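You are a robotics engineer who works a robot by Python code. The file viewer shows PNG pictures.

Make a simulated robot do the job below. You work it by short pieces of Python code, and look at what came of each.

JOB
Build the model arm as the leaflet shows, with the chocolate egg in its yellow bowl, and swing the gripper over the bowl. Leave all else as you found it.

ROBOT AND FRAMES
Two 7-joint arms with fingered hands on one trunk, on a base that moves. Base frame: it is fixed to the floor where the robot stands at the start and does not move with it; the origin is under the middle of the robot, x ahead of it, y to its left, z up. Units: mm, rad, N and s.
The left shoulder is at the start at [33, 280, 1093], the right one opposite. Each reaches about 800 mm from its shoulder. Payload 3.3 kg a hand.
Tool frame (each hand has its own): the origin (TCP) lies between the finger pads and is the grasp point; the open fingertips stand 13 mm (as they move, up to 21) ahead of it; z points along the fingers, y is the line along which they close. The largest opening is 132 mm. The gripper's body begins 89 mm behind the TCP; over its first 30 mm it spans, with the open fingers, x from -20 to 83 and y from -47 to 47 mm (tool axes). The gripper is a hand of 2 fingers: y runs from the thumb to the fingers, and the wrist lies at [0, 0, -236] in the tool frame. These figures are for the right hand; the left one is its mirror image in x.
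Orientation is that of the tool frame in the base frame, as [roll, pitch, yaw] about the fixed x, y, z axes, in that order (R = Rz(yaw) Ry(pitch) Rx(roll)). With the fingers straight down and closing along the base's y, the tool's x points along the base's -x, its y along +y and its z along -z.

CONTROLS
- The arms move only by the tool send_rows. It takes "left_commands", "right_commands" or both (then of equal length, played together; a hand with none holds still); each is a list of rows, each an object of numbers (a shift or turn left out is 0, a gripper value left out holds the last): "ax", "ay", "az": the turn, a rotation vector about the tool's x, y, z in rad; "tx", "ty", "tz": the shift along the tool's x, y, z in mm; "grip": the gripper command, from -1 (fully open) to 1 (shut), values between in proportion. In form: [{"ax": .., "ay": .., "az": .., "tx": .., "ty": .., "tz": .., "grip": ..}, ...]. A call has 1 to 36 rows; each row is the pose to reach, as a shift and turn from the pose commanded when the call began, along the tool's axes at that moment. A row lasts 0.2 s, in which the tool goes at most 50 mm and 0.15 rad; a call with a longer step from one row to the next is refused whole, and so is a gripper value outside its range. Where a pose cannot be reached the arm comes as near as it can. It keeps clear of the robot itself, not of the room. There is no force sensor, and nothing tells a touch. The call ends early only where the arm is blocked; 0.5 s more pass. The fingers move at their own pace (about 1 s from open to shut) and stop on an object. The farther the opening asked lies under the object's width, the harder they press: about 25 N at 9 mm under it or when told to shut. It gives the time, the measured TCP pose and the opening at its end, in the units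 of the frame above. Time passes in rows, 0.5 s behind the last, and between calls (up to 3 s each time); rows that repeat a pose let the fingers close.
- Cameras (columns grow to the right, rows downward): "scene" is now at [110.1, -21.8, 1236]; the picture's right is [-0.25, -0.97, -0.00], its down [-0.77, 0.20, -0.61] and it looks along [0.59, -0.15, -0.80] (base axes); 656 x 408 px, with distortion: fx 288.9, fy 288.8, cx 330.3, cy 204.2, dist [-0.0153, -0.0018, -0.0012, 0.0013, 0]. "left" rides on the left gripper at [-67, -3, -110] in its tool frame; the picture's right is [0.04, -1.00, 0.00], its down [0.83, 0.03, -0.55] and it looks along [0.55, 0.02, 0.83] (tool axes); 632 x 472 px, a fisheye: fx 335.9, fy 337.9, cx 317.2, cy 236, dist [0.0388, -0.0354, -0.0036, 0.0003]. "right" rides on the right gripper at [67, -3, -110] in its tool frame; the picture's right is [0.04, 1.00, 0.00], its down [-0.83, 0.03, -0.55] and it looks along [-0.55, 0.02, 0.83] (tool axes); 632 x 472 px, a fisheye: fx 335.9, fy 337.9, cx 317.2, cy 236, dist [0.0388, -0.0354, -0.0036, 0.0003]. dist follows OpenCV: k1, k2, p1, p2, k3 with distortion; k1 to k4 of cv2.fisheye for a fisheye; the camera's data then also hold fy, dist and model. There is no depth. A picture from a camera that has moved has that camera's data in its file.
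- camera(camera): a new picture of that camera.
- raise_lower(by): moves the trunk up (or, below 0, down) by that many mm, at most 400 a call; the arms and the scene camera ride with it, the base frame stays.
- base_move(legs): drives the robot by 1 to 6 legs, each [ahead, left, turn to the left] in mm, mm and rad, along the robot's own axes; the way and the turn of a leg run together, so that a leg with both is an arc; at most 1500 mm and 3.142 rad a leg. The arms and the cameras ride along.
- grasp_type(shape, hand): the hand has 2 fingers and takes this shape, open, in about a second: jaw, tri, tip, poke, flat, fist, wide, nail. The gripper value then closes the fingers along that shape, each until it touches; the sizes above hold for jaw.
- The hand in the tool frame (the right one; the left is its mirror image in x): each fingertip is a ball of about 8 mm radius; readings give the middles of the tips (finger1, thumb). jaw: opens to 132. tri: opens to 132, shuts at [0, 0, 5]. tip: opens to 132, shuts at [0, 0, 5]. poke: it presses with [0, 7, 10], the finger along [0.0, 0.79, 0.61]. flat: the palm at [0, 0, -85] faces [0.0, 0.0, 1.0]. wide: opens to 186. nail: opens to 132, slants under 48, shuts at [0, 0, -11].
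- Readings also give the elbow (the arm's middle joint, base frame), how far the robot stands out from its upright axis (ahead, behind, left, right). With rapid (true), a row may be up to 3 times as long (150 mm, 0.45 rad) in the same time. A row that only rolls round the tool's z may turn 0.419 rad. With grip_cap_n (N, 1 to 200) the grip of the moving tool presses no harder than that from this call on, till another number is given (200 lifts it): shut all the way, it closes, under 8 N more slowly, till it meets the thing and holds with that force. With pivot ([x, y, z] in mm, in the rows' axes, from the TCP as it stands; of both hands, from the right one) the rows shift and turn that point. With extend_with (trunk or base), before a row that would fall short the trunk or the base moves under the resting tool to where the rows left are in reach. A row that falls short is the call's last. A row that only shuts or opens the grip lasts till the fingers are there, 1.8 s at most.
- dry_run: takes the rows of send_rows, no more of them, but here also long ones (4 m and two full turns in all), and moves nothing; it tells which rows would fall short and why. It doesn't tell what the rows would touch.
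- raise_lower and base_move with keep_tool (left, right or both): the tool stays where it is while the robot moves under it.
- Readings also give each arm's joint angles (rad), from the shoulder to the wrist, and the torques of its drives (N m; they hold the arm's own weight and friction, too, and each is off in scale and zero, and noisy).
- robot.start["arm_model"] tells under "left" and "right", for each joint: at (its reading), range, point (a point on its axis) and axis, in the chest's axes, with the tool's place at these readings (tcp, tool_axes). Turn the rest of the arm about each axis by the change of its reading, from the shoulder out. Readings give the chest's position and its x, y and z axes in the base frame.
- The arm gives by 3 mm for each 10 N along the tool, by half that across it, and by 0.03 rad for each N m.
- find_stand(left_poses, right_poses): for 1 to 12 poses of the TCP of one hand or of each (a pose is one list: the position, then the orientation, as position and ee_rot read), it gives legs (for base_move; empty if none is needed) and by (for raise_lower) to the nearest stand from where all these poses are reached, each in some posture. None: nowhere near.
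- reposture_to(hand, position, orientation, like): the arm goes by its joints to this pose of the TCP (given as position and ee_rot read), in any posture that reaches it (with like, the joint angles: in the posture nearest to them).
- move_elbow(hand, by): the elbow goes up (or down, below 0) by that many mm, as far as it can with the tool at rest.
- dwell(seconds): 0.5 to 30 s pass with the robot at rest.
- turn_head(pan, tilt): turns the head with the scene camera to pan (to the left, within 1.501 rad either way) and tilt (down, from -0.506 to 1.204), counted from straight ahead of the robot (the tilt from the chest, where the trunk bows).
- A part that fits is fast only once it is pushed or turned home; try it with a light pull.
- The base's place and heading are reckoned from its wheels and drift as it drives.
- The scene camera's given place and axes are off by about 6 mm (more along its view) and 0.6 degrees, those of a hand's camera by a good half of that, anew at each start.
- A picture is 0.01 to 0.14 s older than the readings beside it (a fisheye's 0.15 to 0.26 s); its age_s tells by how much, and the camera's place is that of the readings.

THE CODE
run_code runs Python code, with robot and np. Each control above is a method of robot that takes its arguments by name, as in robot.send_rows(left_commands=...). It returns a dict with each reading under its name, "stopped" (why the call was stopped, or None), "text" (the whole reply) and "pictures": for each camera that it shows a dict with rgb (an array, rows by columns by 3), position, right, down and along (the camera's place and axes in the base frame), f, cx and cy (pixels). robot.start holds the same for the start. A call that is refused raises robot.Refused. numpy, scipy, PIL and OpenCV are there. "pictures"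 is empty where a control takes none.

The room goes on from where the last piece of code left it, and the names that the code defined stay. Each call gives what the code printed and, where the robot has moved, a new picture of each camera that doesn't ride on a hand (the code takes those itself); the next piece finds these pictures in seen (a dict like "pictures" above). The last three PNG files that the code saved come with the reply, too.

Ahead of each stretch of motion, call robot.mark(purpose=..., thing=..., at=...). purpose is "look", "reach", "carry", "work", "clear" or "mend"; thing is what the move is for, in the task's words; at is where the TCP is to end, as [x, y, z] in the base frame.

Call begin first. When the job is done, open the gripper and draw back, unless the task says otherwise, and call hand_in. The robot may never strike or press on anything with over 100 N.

Request:
begin()

```text
The code runs in /workdir/runs/start0.
t: 0.0
left_position: [346.3, 27.0, 974.1]
left_ee_rot: [3.138, -0.001, 3.141]
left_opening: 131.7
left_shape: jaw
left_fingertips: [[-0.3, 73.7, 4.9], [-0.2, -74.5, 5.0]]
left_joint angles: [2.304, -0.094, -1.682, 1.473, -1.461, 0.677, -1.574]
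left_joint torques: [10.82, 3.96, 4.44, -3.3, -0.03, 0.06, 0.1]
left_elbow: [261.3, 221.4, 1268.0]
right_position: [347.9, -326.0, 946.1]
right_ee_rot: [-3.142, -0.001, 3.14]
right_opening: 132.1
right_shape: jaw
right_fingertips: [[0.6, 74.2, 4.7], [0.1, -74.4, 4.3]]
right_joint angles: [2.464, 0.792, -2.056, 2.025, -1.461, 0.559, 1.122]
right_joint torques: [10.21, -3.63, 4.75, -3.42, -0.1, -0.06, -0.08]
right_elbow: [194.1, -471.0, 1247.1]
trunk travel left (down, up): [-375.0, 386.0]
robot x, y, heading: [2.1, -0.9, -0.003]
stands out: [437.0, 280.0, 335.0, 543.0]
chest position: [18.5, -1.4, 1093.6]
chest axes: [[0.9977, 0.0001, -0.0671], [0.0, 1.0, 0.0016], [0.0671, -0.0016, 0.9977]]
head pan, tilt: [-0.257, 0.916]
at 0 s; pictures: scene
```

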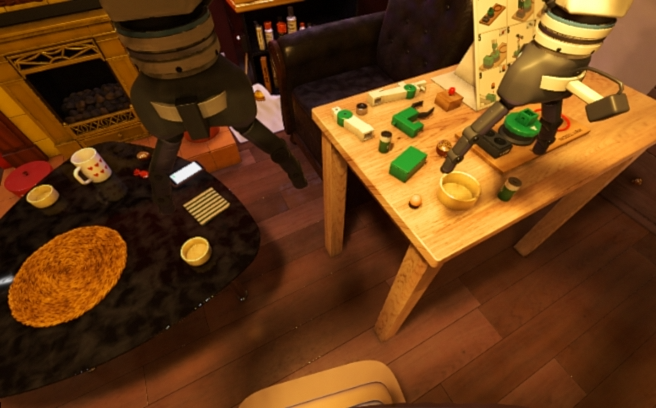

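```python
from PIL import Image
import cv2, json
print(robot.start.keys())
for k,v in robot.start.items():
    if k not in('pictures','text'): print(k, v)
def save(p,name,s=1):
    im=Image.fromarray(p['rgb'])
    if s!=1: im=im.resize((int(im.width*s),int(im.height*s)),Image.LANCZOS)
    im.save(name)
P0={}
for c in ['scene','left','right']:
    r=robot.camera(camera=c)
    p=r['pictures'][c]; P0[c]=p
    print({k:v for k,v in p.items() if k!='rgb'})
    save(p,c+'.png',2)
```

```text
dict_keys(['stopped', 'text', 't', 'left_position', 'left_ee_rot', 'left_opening', 'left_shape', 'left_fingertips', 'left_joint angles', 'left_joint torques', 'left_elbow', 'right_position', 'right_ee_rot', 'right_opening', 'right_shape', 'right_fingertips', 'right_joint angles', 'right_joint torques', 'right_elbow', 'trunk travel left (down, up)', 'robot x, y, heading', 'stands out', 'chest position', 'chest axes', 'head pan, tilt', 'pictures', 'arm_model'])
stopped None
t 0.0
left_position [346.3, 27.0, 974.1]
left_ee_rot [3.138, -0.001, 3.141]
left_opening 131.7
left_shape jaw
left_fingertips [[-0.3, 73.7, 4.9], [-0.2, -74.5, 5.0]]
left_joint angles [2.304, -0.094, -1.682, 1.473, -1.461, 0.677, -1.574]
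left_joint torques [10.82, 3.96, 4.44, -3.3, -0.03, 0.06, 0.1]
left_elbow [261.3, 221.4, 1268.0]
right_position [347.9, -326.0, 946.1]
right_ee_rot [-3.142, -0.001, 3.14]
right_opening 132.1
right_shape jaw
right_fingertips [[0.6, 74.2, 4.7], [0.1, -74.4, 4.3]]
right_joint angles [2.464, 0.792, -2.056, 2.025, -1.461, 0.559, 1.122]
right_joint torques [10.21, -3.63, 4.75, -3.42, -0.1, -0.06, -0.08]
right_elbow [194.1, -471.0, 1247.1]
trunk travel left (down, up) [-375.0, 386.0]
robot x, y, heading [2.1, -0.9, -0.003]
stands out [437.0, 280.0, 335.0, 543.0]
chest position [18.5, -1.4, 1093.6]
chest axes [[0.9977, 0.0001, -0.0671], [0.0, 1.0, 0.0016], [0.0671, -0.0016, 0.9977]]
head pan, tilt [-0.257, 0.916]
arm_model {'left': {'at': [2.30383, -0.09442, -1.68267, 1.47253, -1.46119, 0.67771, -1.57446], 'range': [[-1.15192, 2.96706], [-0.40143, 2.56563], [-2.56563, 2.56563], [0.03491, 2.51327], [-1.46608, 1.46608], [-2.00713, 2.00713], [-3.00197, 3.00197]], 'point': [[16.0, 215.9, 0.4], [16.0, 282.0, 0.3], [80.4, 273.8, 58.8], [230.9, 226.8, 191.0], [267.0, 30.1, 194.9], [315.1, 30.1, 143.0], [319.0, 30.0, 88.1]], 'axis': [[-0.0001, -1.0, 0.0016], [-0.6718, 0.0013, 0.7407], [-0.7374, 0.0934, -0.669], [0.6755, 0.1098, -0.7292], [-0.7333, -0.0042, -0.6799], [-0.0034, 1.0, -0.0025], [-0.0698, 0.0022, 0.9976]], 'slides': [False, False, False, False, False, False, False], 'tcp': [331.7, 29.6, -92.8], 'tool_axes': [[-0.9976, 0.0, -0.0698], [0.0002, 1.0, -0.0022], [0.0698, -0.0022, -0.9976]]}, 'right': {'at': [2.4651, 0.79273, -2.05687, 2.02511, -1.46136, 0.55798, 1.12225], 'range': [[-1.15192, 2.96706], [-0.40143, 2.56563], [-2.56563, 2.56563], [0.03491, 2.51327], [-1.46608, 1.46608], [-2.00713, 2.00713], [-3.00197, 3.00197]], 'point': [[15.9, -212.4, 1.1], [15.9, -278.5, 1.2], [54.1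, -340.6, 49.3], [164.7, -468.1, 167.1], [282.1, -306.2, 171.4], [320.0, -322.6, 113.9], [323.8, -322.8, 59.0]], 'axis': [[-0.0001, -1.0, 0.0016], [0.782, -0.0011, -0.6232], [0.4374, -0.7115, 0.55], [-0.4841, 0.3292, 0.8107], [0.7256, -0.3668, 0.5822], [0.4333, 0.9008, 0.0275], [0.0694, -0.0029, -0.9976]], 'slides': [False, False, False, False, False, False, False], 'tcp': [336.4, -323.3, -121.9], 'tool_axes': [[-0.9976, 0.0005, -0.0694], [0.0007, 1.0, -0.0028], [0.0694, -0.0029, -0.9976]]}}
{'position': array([ 110.1,  -21.8, 1236. ]), 'right': array([-2.536e-01, -9.673e-01, -6.000e-04]), 'down': array([-0.7699,  0.2023, -0.6053]), 'along': array([ 0.5856, -0.153 , -0.796 ]), 'f': 288.9, 'cx': 330.3, 'cy': 204.2, 'fy': 288.8, 'dist': array([-0.0153, -0.0018, -0.0012,  0.0013,  0.    ]), 'model': 'radial', 'age_s': 0.035}
{'position': array([ 411.9,   22.8, 1087.1]), 'right': array([-0.039 , -0.9993, -0.0022]), 'down': array([-0.832 ,  0.0312,  0.5541]), 'along': array([-0.5536,  0.0234, -0.8325]), 'f': 335.9, 'cx': 317.2, 'cy': 236.0, 'fy': 337.9, 'dist': array([ 0.0388, -0.0354, -0.0036,  0.0003]), 'model': 'fisheye', 'age_s': 0.205}
{'position': array([ 282. , -328.9, 1056.3]), 'right': array([-4.000e-02,  9.992e-01,  8.000e-04]), 'down': array([0.8342, 0.033 , 0.5503]), 'along': array([ 0.5499,  0.0227, -0.8349]), 'f': 335.9, 'cx': 317.2, 'cy': 236.0, 'fy': 337.9, 'dist': array([ 0.0388, -0.0354, -0.0036,  0.0003]), 'model': 'fisheye', 'age_s': 0.217}
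at 0 s; pictures: scene.png, left.png, right.png
```

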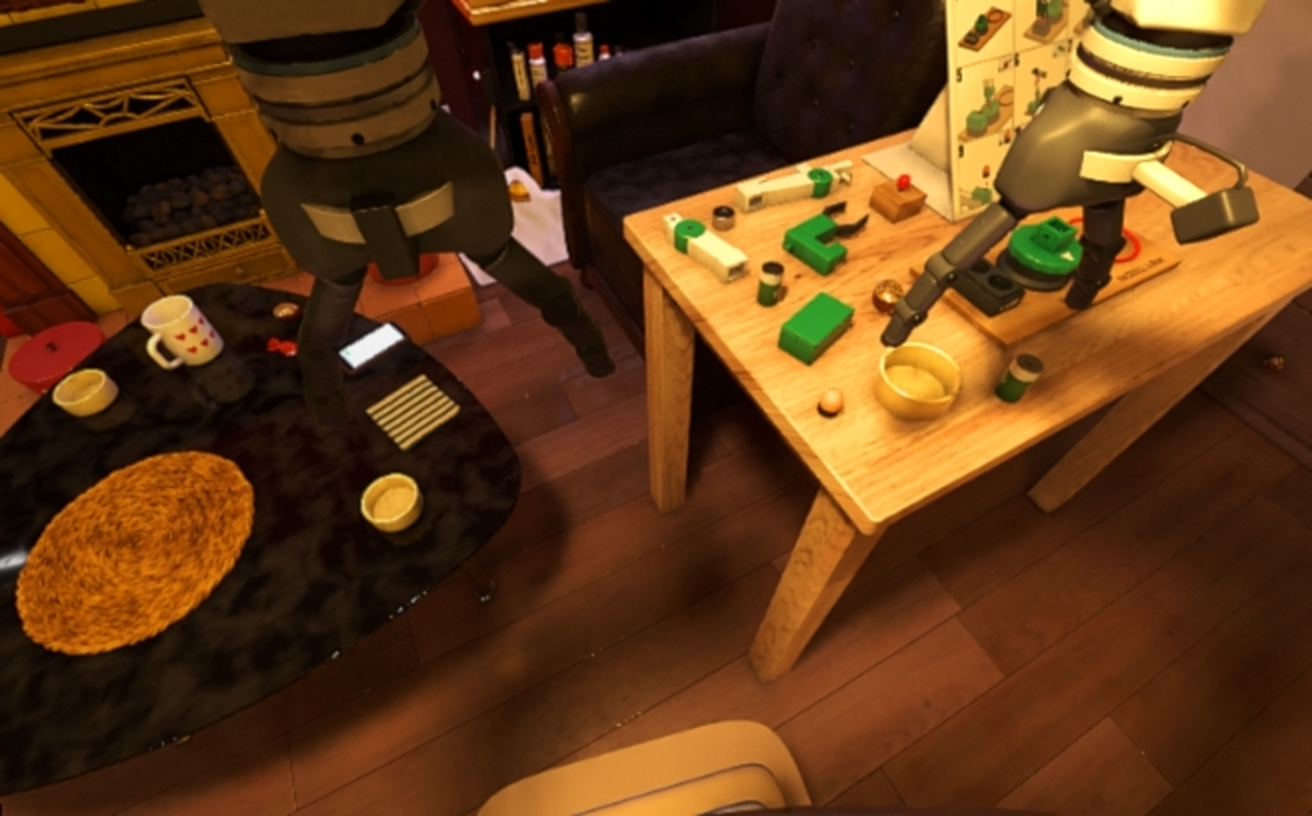

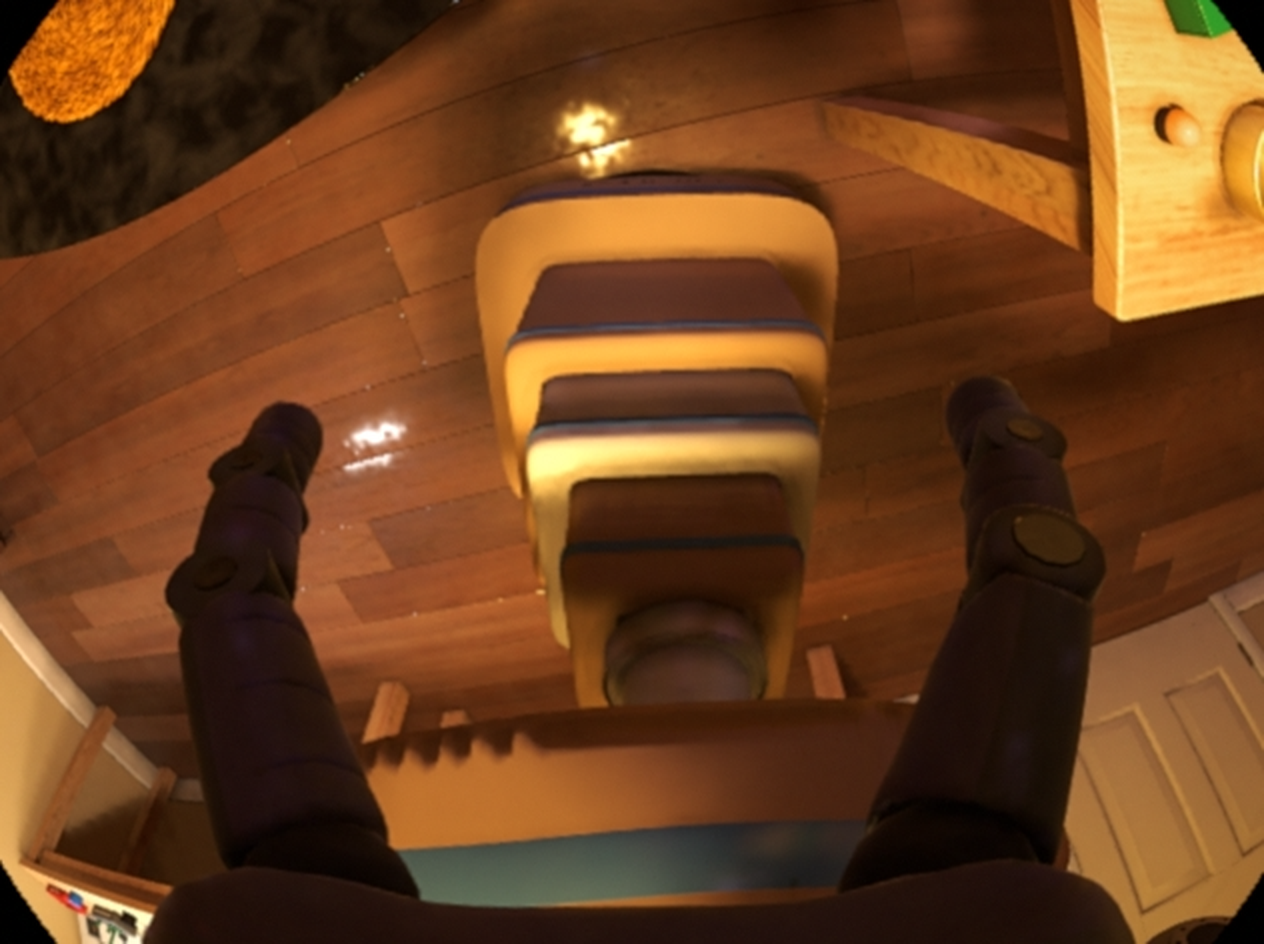

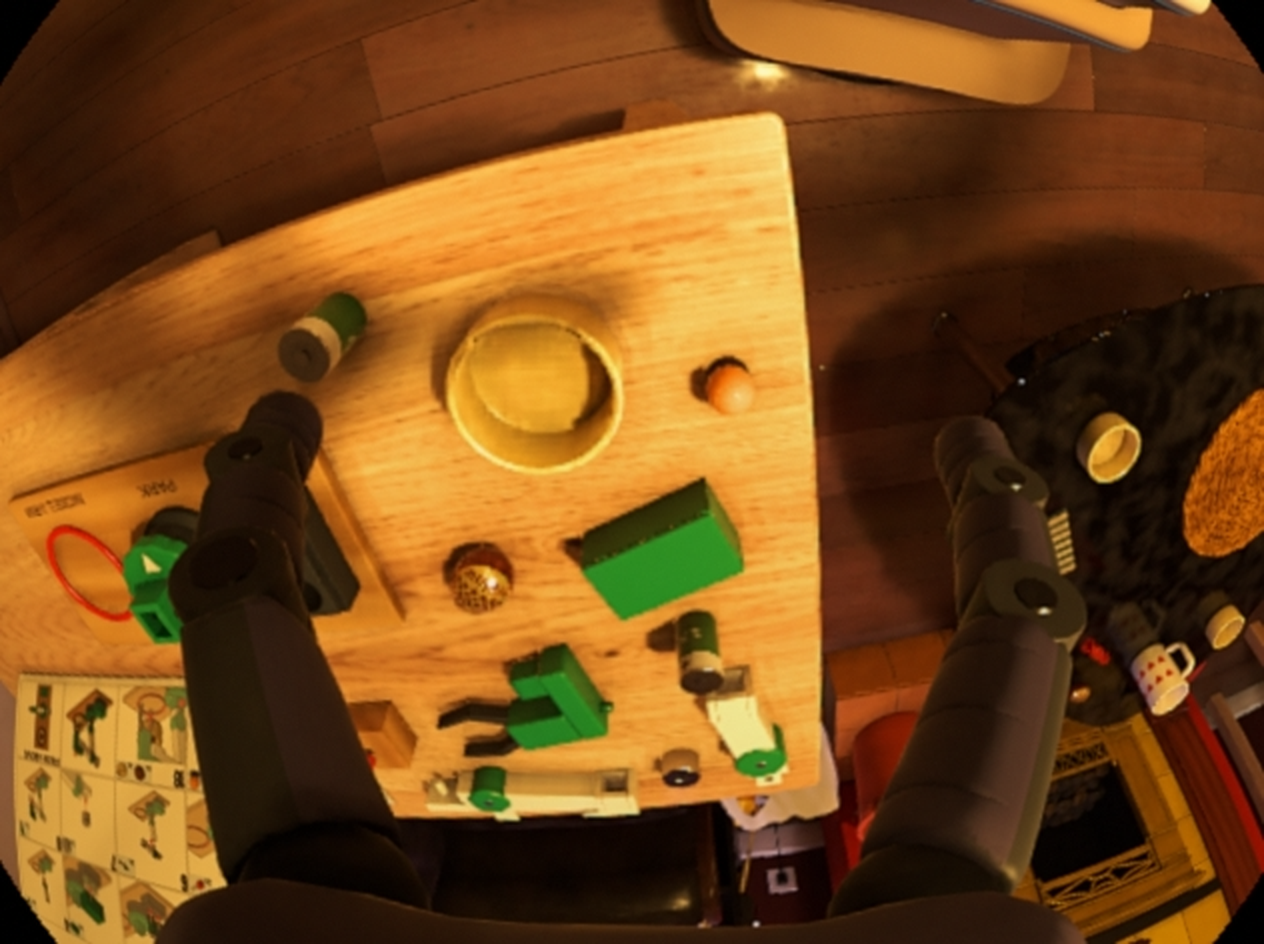

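```python
from scipy.spatial.transform import Rotation as Rot
np.set_printoptions(precision=1,suppress=True,linewidth=150)
def Kof(p): return np.array([[p['f'],0,p['cx']],[0,p['fy'],p['cy']],[0,0,1.]])
def Rof(p):
    R=np.array([p['right'],p['down'],p['along']],float).T
    u,s,vt=np.linalg.svd(R); return u@vt
def ray(p,uv):
    uv=np.array(uv,float).reshape(-1,1,2)
    if p['model']=='fisheye':
        d=np.array(p['dist'],float)
        x=(uv[:,0,0]-p['cx'])/p['f']; y=(uv[:,0,1]-p['cy'])/p['fy']
        rd=np.hypot(x,y); th=rd.copy()
        for i in range(30):
            f=th*(1+d[0]*th**2+d[1]*th**4+d[2]*th**6+d[3]*th**8)-rd
            df=1+3*d[0]*th**2+5*d[1]*th**4+7*d[2]*th**6+9*d[3]*th**8
            th=th-f/df
        s=np.sin(th)/np.maximum(rd,1e-9)
        v=np.stack([x*s,y*s,np.cos(th)],1)
    else:
        n=cv2.undistortPoints(uv,Kof(p),np.array(p['dist'],float))[:,0]
        v=np.c_[n,np.ones(len(n))]
    v=v@Rof(p).T
    v/=np.linalg.norm(v,axis=1,keepdims=True)
    return v if len(v)>1 else v[0]
def proj(p,X):
    X=np.array(X,float).reshape(-1,3)
    c=(X-np.array(p['position']))@Rof(p)
    if p['model']=='fisheye':
        d=p['dist']; r=np.hypot(c[:,0],c[:,1]); th=np.arctan2(r,c[:,2])
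        td=th*(1+d[0]*th**2+d[1]*th**4+d[2]*th**6+d[3]*th**8)
        s=td/np.maximum(r,1e-9)
        o=np.c_[p['cx']+p['f']*c[:,0]*s,p['cy']+p['fy']*c[:,1]*s]
    else:
        k1,k2,p1,p2,k3=p['dist']
        x=c[:,0]/c[:,2];y=c[:,1]/c[:,2];r2=x*x+y*y
        k=1+k1*r2+k2*r2**2+k3*r2**3
        xd=x*k+2*p1*x*y+p2*(r2+2*x*x); yd=y*k+p1*(r2+2*y*y)+2*p2*x*y
        o=np.c_[p['cx']+p['f']*xd,p['cy']+p['fy']*yd]
    return o if len(o)>1 else o[0]
def onz(p,uv,z):
    v=ray(p,uv); o=np.array(p['position'],float)
    if v.ndim==1: return o+v*(z-o[2])/v[2]
    return o+v*((z-o[2])/v[:,2])[:,None]
def tri(obs):
    A=np.zeros((3,3));b=np.zeros(3)
    for p,uv in obs:
        v=ray(p,uv);M=np.eye(3)-np.outer(v,v);A+=M;b+=M@np.array(p['position'])
    X=np.linalg.solve(A,b)
    return X,[float(np.round(np.linalg.norm(proj(p,X)-np.array(uv)),1)) for p,uv in obs]
def crop(p,box,name,s=4,grid=None):
    from PIL import ImageDraw
    x0,y0,x1,y1=box
    im=Image.fromarray(p['rgb']).crop(box).resize((int((x1-x0)*s),int((y1-y0)*s)),Image.BICUBIC)
    if grid:
        d=ImageDraw.Draw(im)
        for x in range((x0//grid+1)*grid,x1,grid):
            X=(x-x0+.5)*s; d.line([(X,0),(X,8)],fill=(0,255,255)); d.text((X+2,8),str(x),fill=(0,255,255))
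        for y in range((y0//grid+1)*grid,y1,grid):
            Y=(y-y0+.5)*s; d.line([(0,Y),(8,Y)],fill=(0,255,255)); d.text((10,Y-4),str(y),fill=(0,255,255))
    im.save(name)
S,L,Rr=P0['scene'],P0['left'],P0['right']
print('corner',tri([(S,(872/2,527/2)),(Rr,(778/2,115/2)),(L,(1120/2,320/2))]))
print('corner far',tri([(S,(625/2,216/2)),(Rr,(820/2,788/2))]))
print('orange ball',tri([(S,(831/2,402/2)),(Rr,(729/2,388/2)),(L,(1181/2,126/2))]))
print('egg',tri([(S,(888/2,296/2)),(Rr,(481/2,579/2))]))
print('board corner',tri([(S,(1005/2,347/2)),(Rr,(322/2,440/2))]))
crop(S,(300,0,656,230),'a.png',4,20)
im=Image.fromarray(Rr['rgb']).rotate(180).crop((180,0,632,340)).resize((452*3,340*3),Image.BICUBIC); im.save('b.png')
```

```text
corner (array([ 290.9, -267.7,  754. ]), [3.2, 5.1, 2.3])
corner far (array([ 788.4, -148.8,  766.9]), [0.2, 0.3])
orange ball (array([ 418.4, -279.8,  771.9]), [1.5, 2.3, 0.9])
egg (array([ 533.8, -403.6,  784.8]), [0.3, 0.7])
board corner (array([ 423.9, -466.2,  806.5]), [4.6, 10.4])
at 0 s; pictures: a.png, b.png
```

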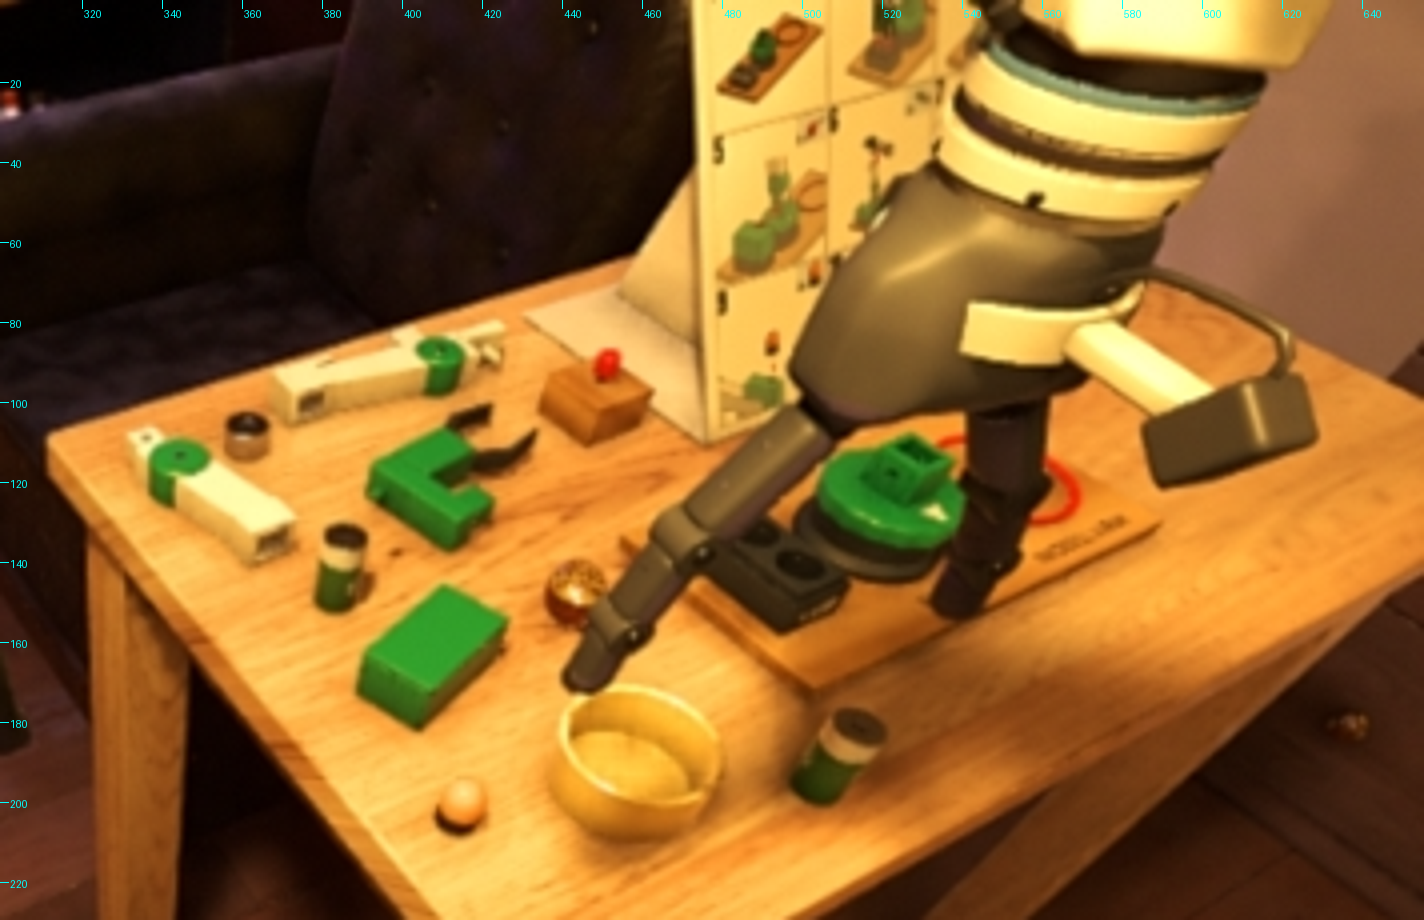

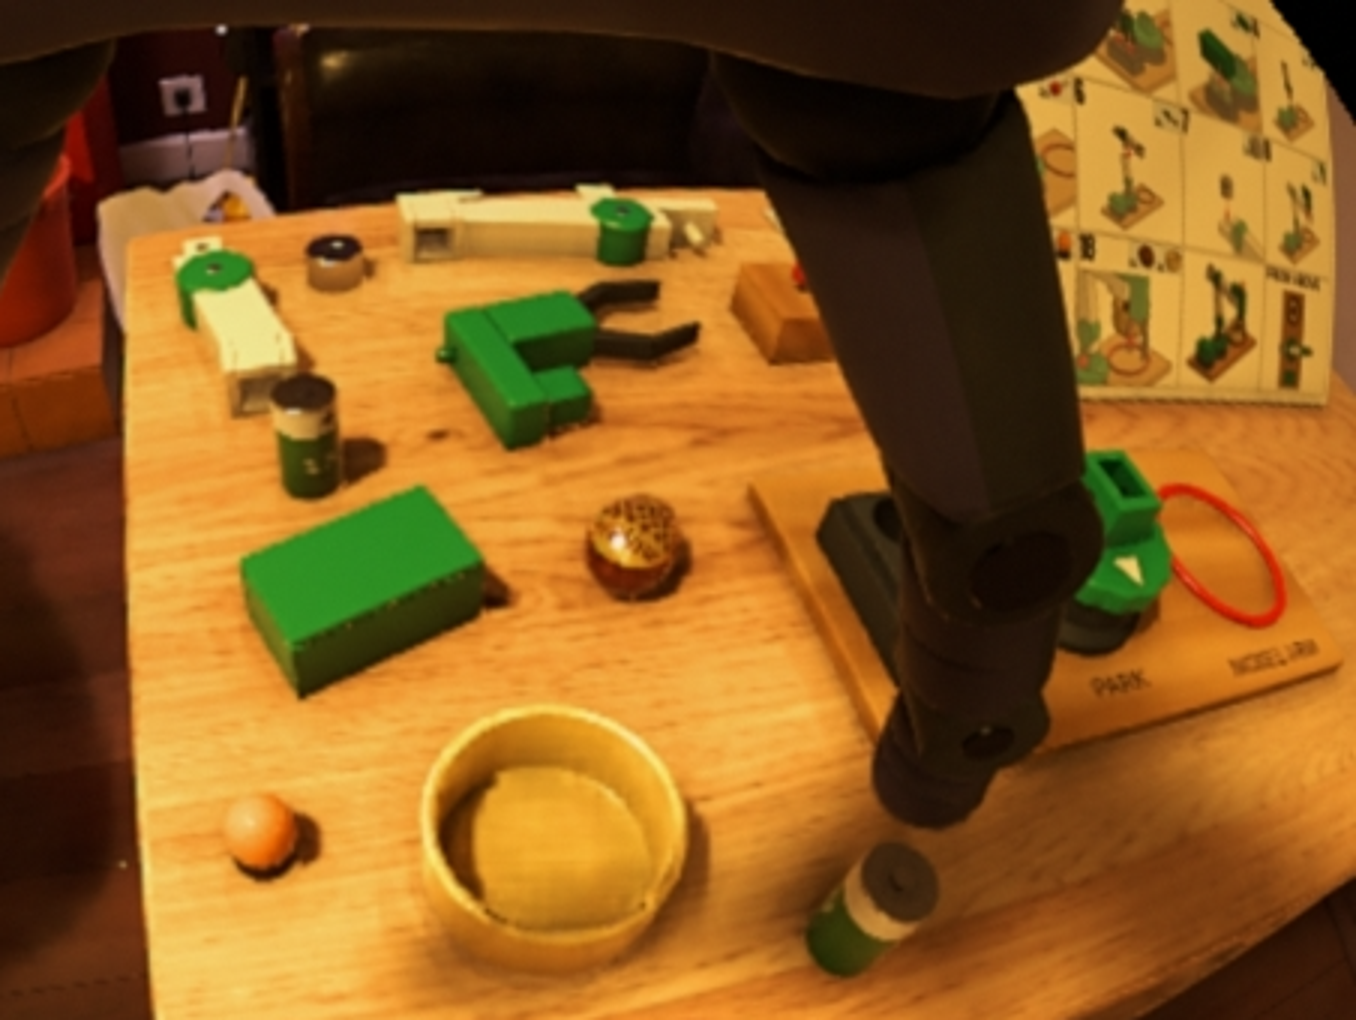

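```python
from PIL import ImageDraw
def topview(p,z,xr,yr,name,s=1.5,grid=50,T=None):
    # image up = +x, left = +y
    H=int((xr[1]-xr[0])*s);W=int((yr[1]-yr[0])*s)
    xs=xr[1]-(np.arange(H)+.5)/s; ys=yr[1]-(np.arange(W)+.5)/s
    X,Y=np.meshgrid(xs,ys,indexing='ij')
    Pw=np.c_[X.ravel(),Y.ravel(),np.full(X.size,z)]
    if T is not None: Pw=Pw@T[:3,:3].T+T[:3,3]
    uv=proj(p,Pw).reshape(H,W,2).astype(np.float32)
    im=cv2.remap(p['rgb'],uv[...,0],uv[...,1],cv2.INTER_CUBIC)
    im=Image.fromarray(im); d=ImageDraw.Draw(im)
    if grid:
        for x in np.arange(np.ceil(xr[0]/grid)*grid,xr[1],grid):
            Yp=(xr[1]-x)*s; d.text((2,Yp-5),'%d'%x,fill=(0,255,255))
            for y in np.arange(np.ceil(yr[0]/grid)*grid,yr[1],grid):
                Xp=(yr[1]-y)*s; d.line([(Xp-3,Yp),(Xp+3,Yp)],fill=(0,255,255)); d.line([(Xp,Yp-3),(Xp,Yp+3)],fill=(0,255,255))
        for y in np.arange(np.ceil(yr[0]/grid)*grid,yr[1],grid):
            d.text(((yr[1]-y)*s-8,2),'%d'%y,fill=(0,255,255))
    if name: im.save(name)
    return im
topview(S,762,(200,1050),(-1300,-100),'a.png',1.1)
topview(Rr,762,(200,1050),(-1300,-100),'b.png',1.1)
topview(S,0,(-100,1200),(-1500,600),'c.png',0.6,100)
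print(onz(L,(650/2,175/2),0), onz(L,(650/2,195/2),250))
print(onz(S,(765/2,680/2),0),onz(S,(1045/2,510/2),0),onz(S,(668/2,510/2),0))
print(onz(Rr,(20/2,680/2),762),onz(S,(475,111),762))
```

```text
[246.5   7.    0. ] [259.5  11.5 250. ]
[ 310.7 -287.5    0. ] [  491.9 -1066.7     0. ] [ 721.9 -199.5    0. ]
[ 778.8 -994.5  762. ] [ 668.3 -577.6  762. ]
at 0 s; pictures: a.png, b.png, c.png
```

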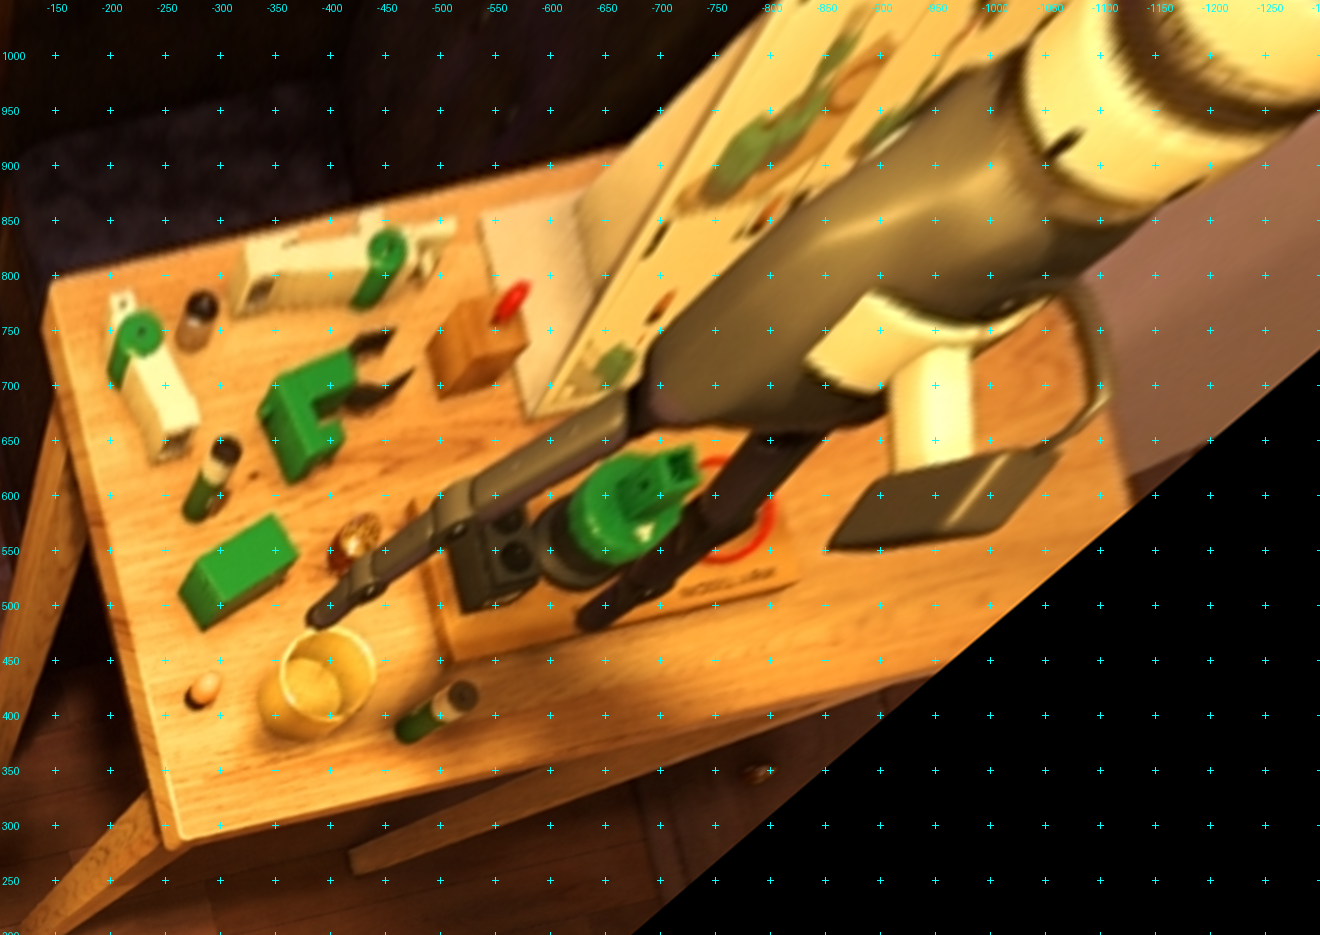

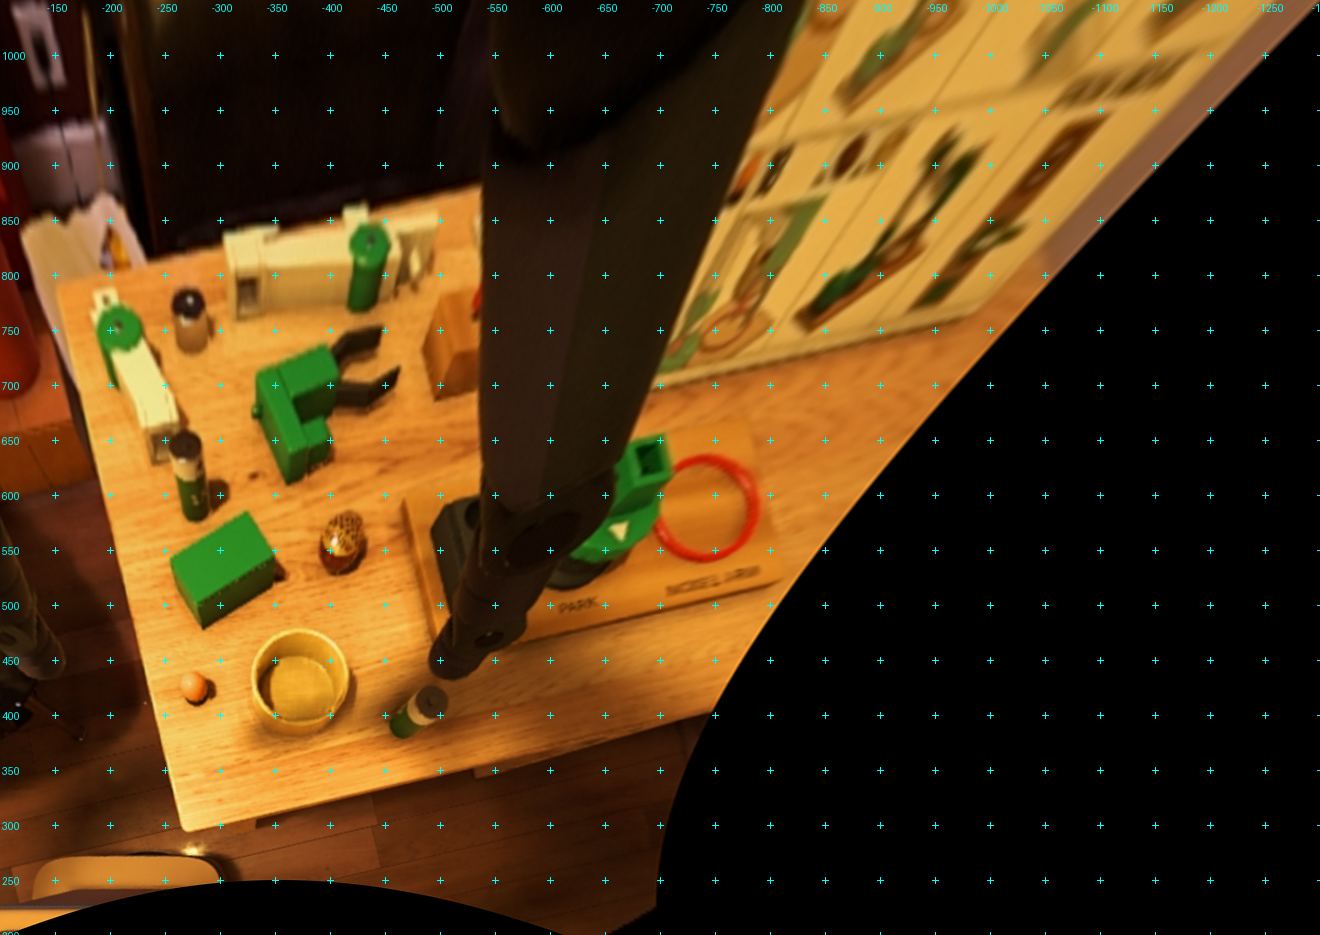

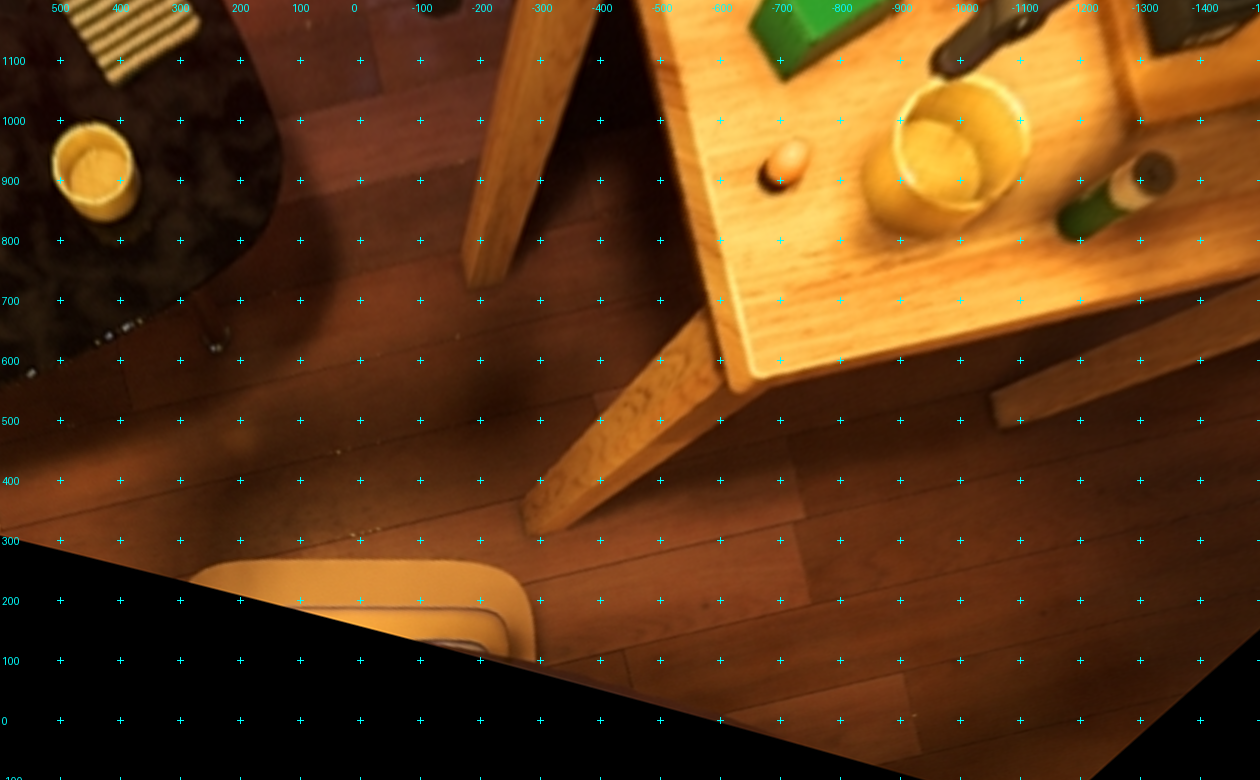

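```python
robot.mark(purpose="look",thing="floor in front of the table",at=[348,-326,946])
r=robot.turn_head(pan=-1.25,tilt=0.85)
S1=r['pictures']['scene'] if r['pictures'] else robot.camera(camera='scene')['pictures']['scene']
save(S1,'a.png',2)
topview(S1,0,(-900,900),(-1800,200),'c.png',0.6,100)
```

```text
at 2 s; pictures: scene, a.png, c.png
```

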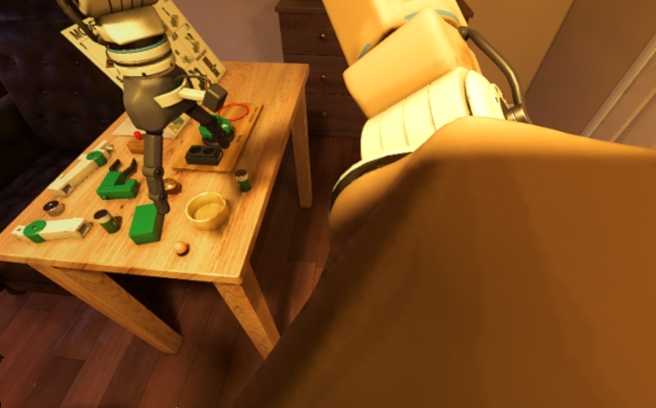

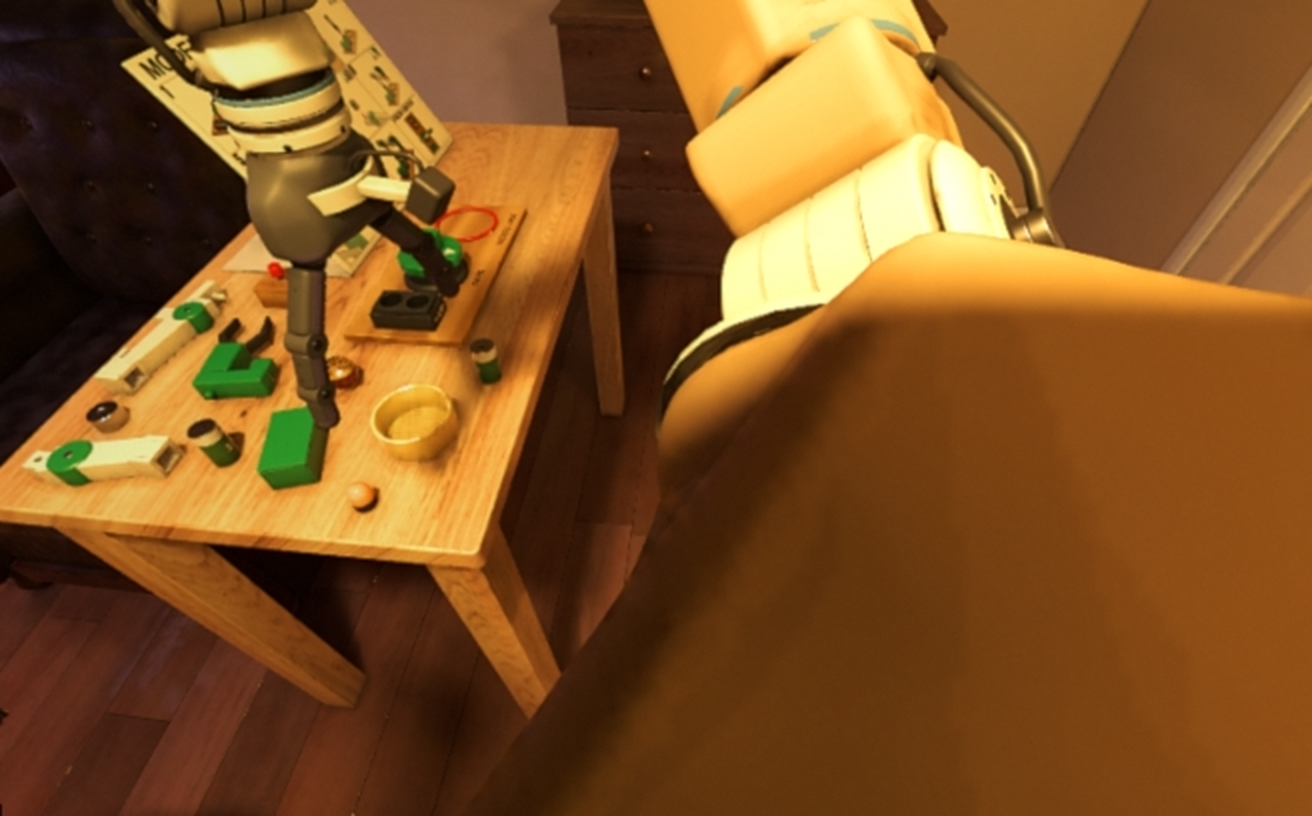

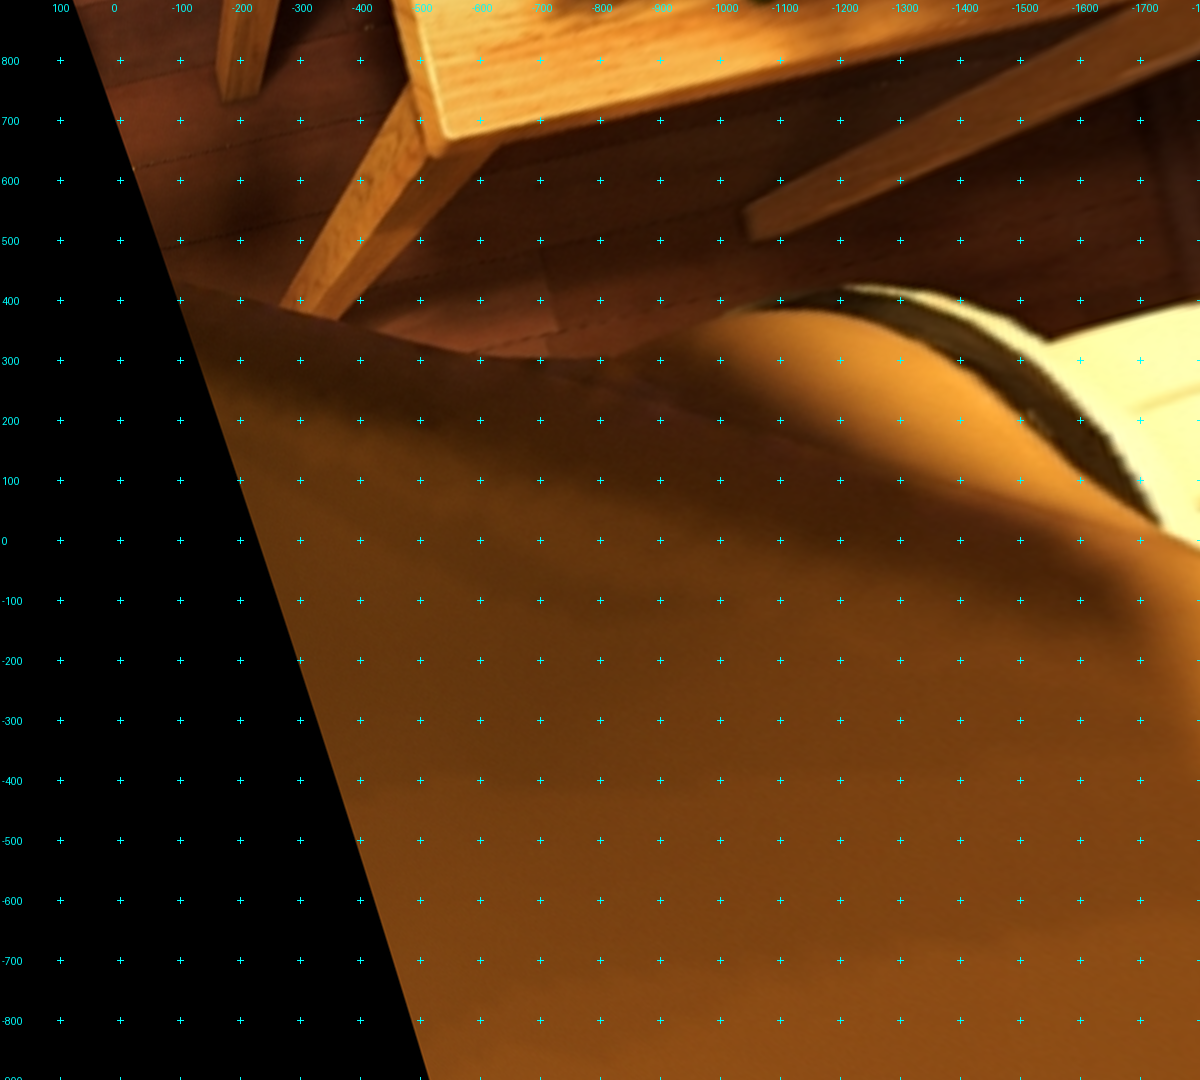

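```python
topview(L,0,(-2000,800),(-1800,1200),'a.png',0.4,200)
topview(Rr,0,(-800,1000),(-1800,400),'b.png',0.5,200)
```

```text
at 2 s; pictures: a.png, b.png
```

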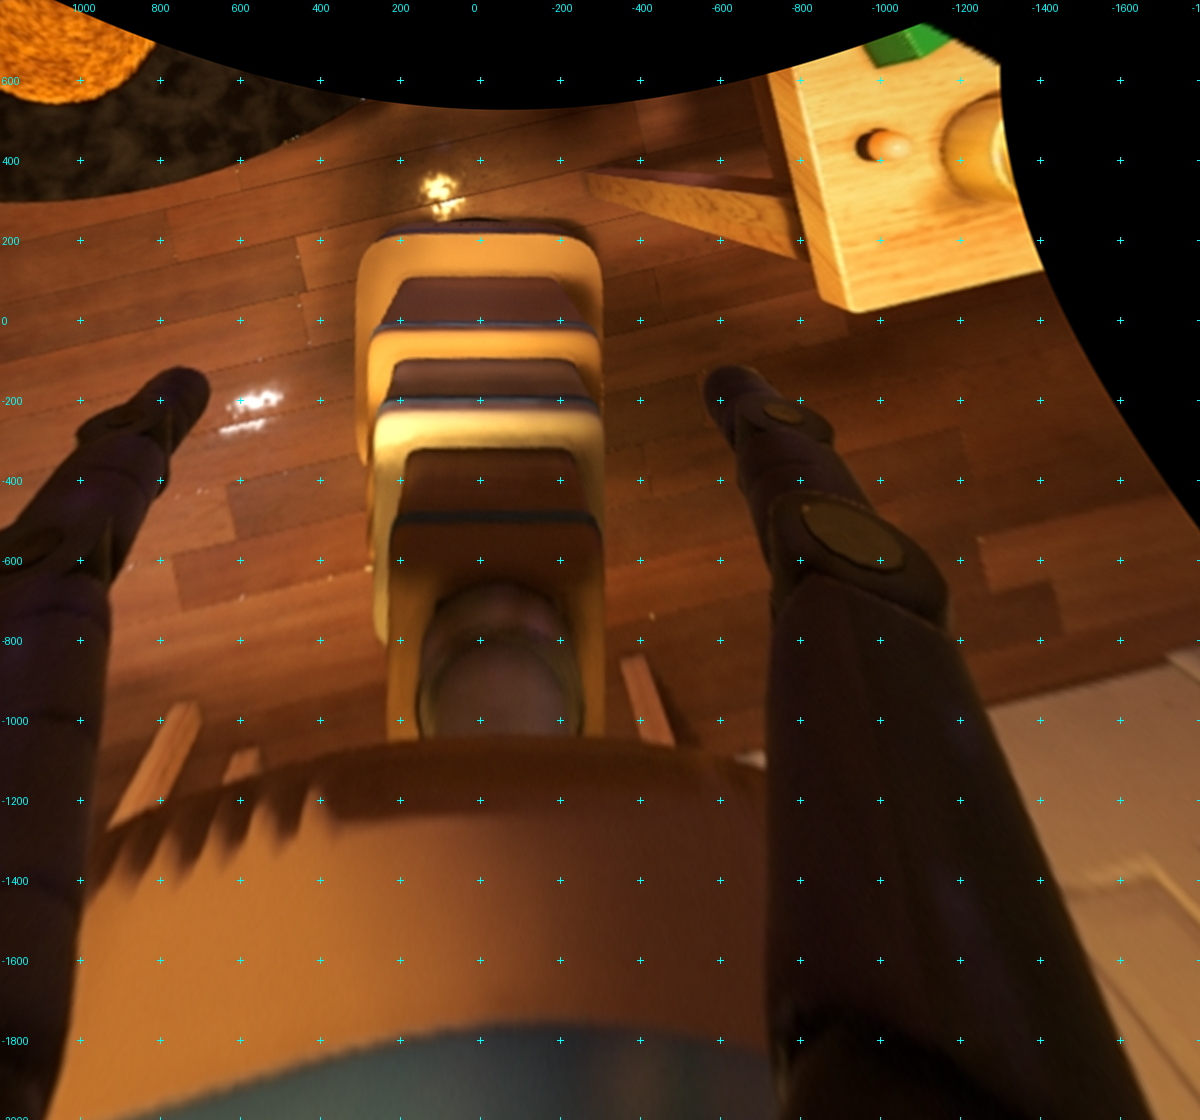

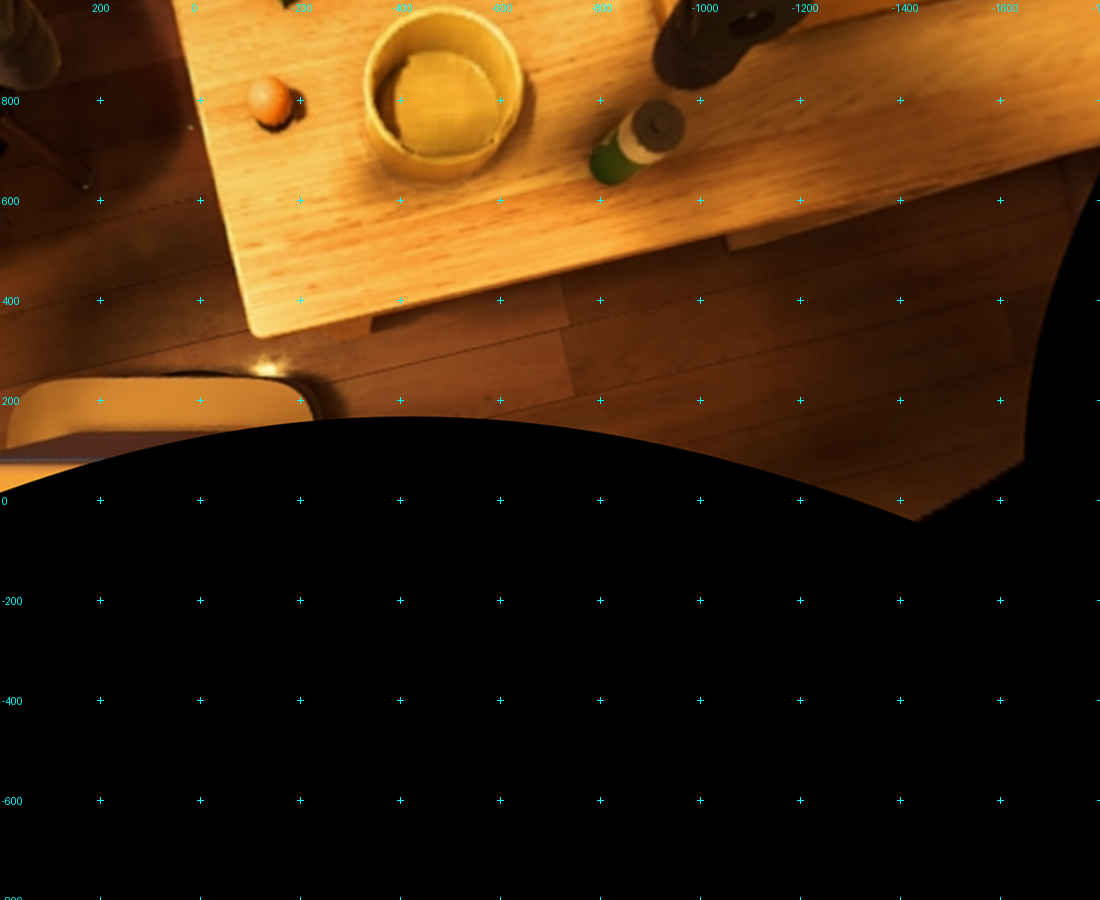

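```python
TH=0.230
U=np.array([np.cos(TH),np.sin(TH),0]);V=np.array([-np.sin(TH),np.cos(TH),0]);C0=np.array([293.,-268,0])
TT=np.eye(4);TT[:3,0]=U;TT[:3,1]=V;TT[:3,3]=C0
def W(a,l=None,z=None):
    p=np.array(a if l is None else [a,l,z],float); return p@TT[:3,:3].T+TT[:3,3]
def Tb(p): return (np.array(p,float)-TT[:3,3])@TT[:3,:3]
def leg_to(cur,tgt):
    # arc leg from pose cur to pose tgt (x,y,h)
    dh=tgt[2]-cur[2]; d=np.array(tgt[:2])-np.array(cur[:2])
    c,s=np.cos(cur[2]+dh/2),np.sin(cur[2]+dh/2)
    k=1 if abs(dh)<1e-6 else (dh/2)/np.sin(dh/2)
    return [float(k*(c*d[0]+s*d[1])),float(k*(-s*d[0]+c*d[1])),float(dh)]
cur=r['robot x, y, heading']
m1=list(W(-310,230,0)[:2])+[TH]; m2=list(W(-300,-390,0)[:2])+[TH]
legs=[leg_to(cur,m1),leg_to(m1,m2)]
print(legs)
robot.mark(purpose="reach",thing="model arm kit on the table",at=[float(x) for x in W(48,-716,946)])
r=robot.base_move(legs=legs)
print(r['text'])
r=robot.turn_head(pan=-0.2,tilt=0.62)
def cam(c,n=1):
    ps=[robot.camera(camera=c)['pictures'][c] for i in range(n)]
    p=dict(ps[-1]); 
    if n>1: p['rgb']=np.clip(np.mean([q['rgb'].astype(float) for q in ps],0)+.5,0,255).astype(np.uint8)
    return p
S2=cam('scene',4);L2=cam('left',4);R2=cam('right',4)
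save(S2,'a.png',2);save(L2,'b.png',2);save(R2,'c.png',2)
```

```text
[[-76.02748504759543, -106.16010979112114, 0.233], [9.999999999999972, -620.0000000000001, 0.0]]
t: 6.0
left_position: [424.0, -631.3, 974.8]
left_ee_rot: [3.137, 0.0, -2.917]
left_opening: 131.7
left_shape: jaw
left_fingertips: [[-0.3, 73.7, 4.9], [-0.2, -74.5, 5.0]]
left_joint angles: [2.302, -0.089, -1.682, 1.478, -1.463, 0.677, -1.574]
left_joint torques: [10.71, 4.94, 4.17, -3.2, -0.07, 0.04, 0.07]
left_elbow: [296.3, -453.6, 1268.7]
right_position: [505.5, -974.5, 944.2]
right_ee_rot: [3.139, -0.001, -2.916]
right_opening: 132.1
right_shape: jaw
right_fingertips: [[0.6, 74.2, 4.7], [0.1, -74.4, 4.3]]
right_joint angles: [2.464, 0.789, -2.054, 2.025, -1.461, 0.56, 1.126]
right_joint torques: [9.63, -5.01, 4.71, -3.53, -0.06, -0.01, -0.13]
right_elbow: [387.5, -1145.4, 1250.8]
trunk travel left (down, up): [-375.0, 386.0]
robot x, y, heading: [92.8, -729.4, 0.224]
stands out: [437.0, 297.0, 333.0, 545.0]
chest position: [109.8, -732.8, 1093.4]
chest axes: [[0.9725, 0.2232, -0.067], [-0.2235, 0.9747, 0.0039], [0.0661, 0.0112, 0.9977]]
head pan, tilt: [-1.251, 0.85]
at 8 s; pictures: scene, a.png, b.png, c.png
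```

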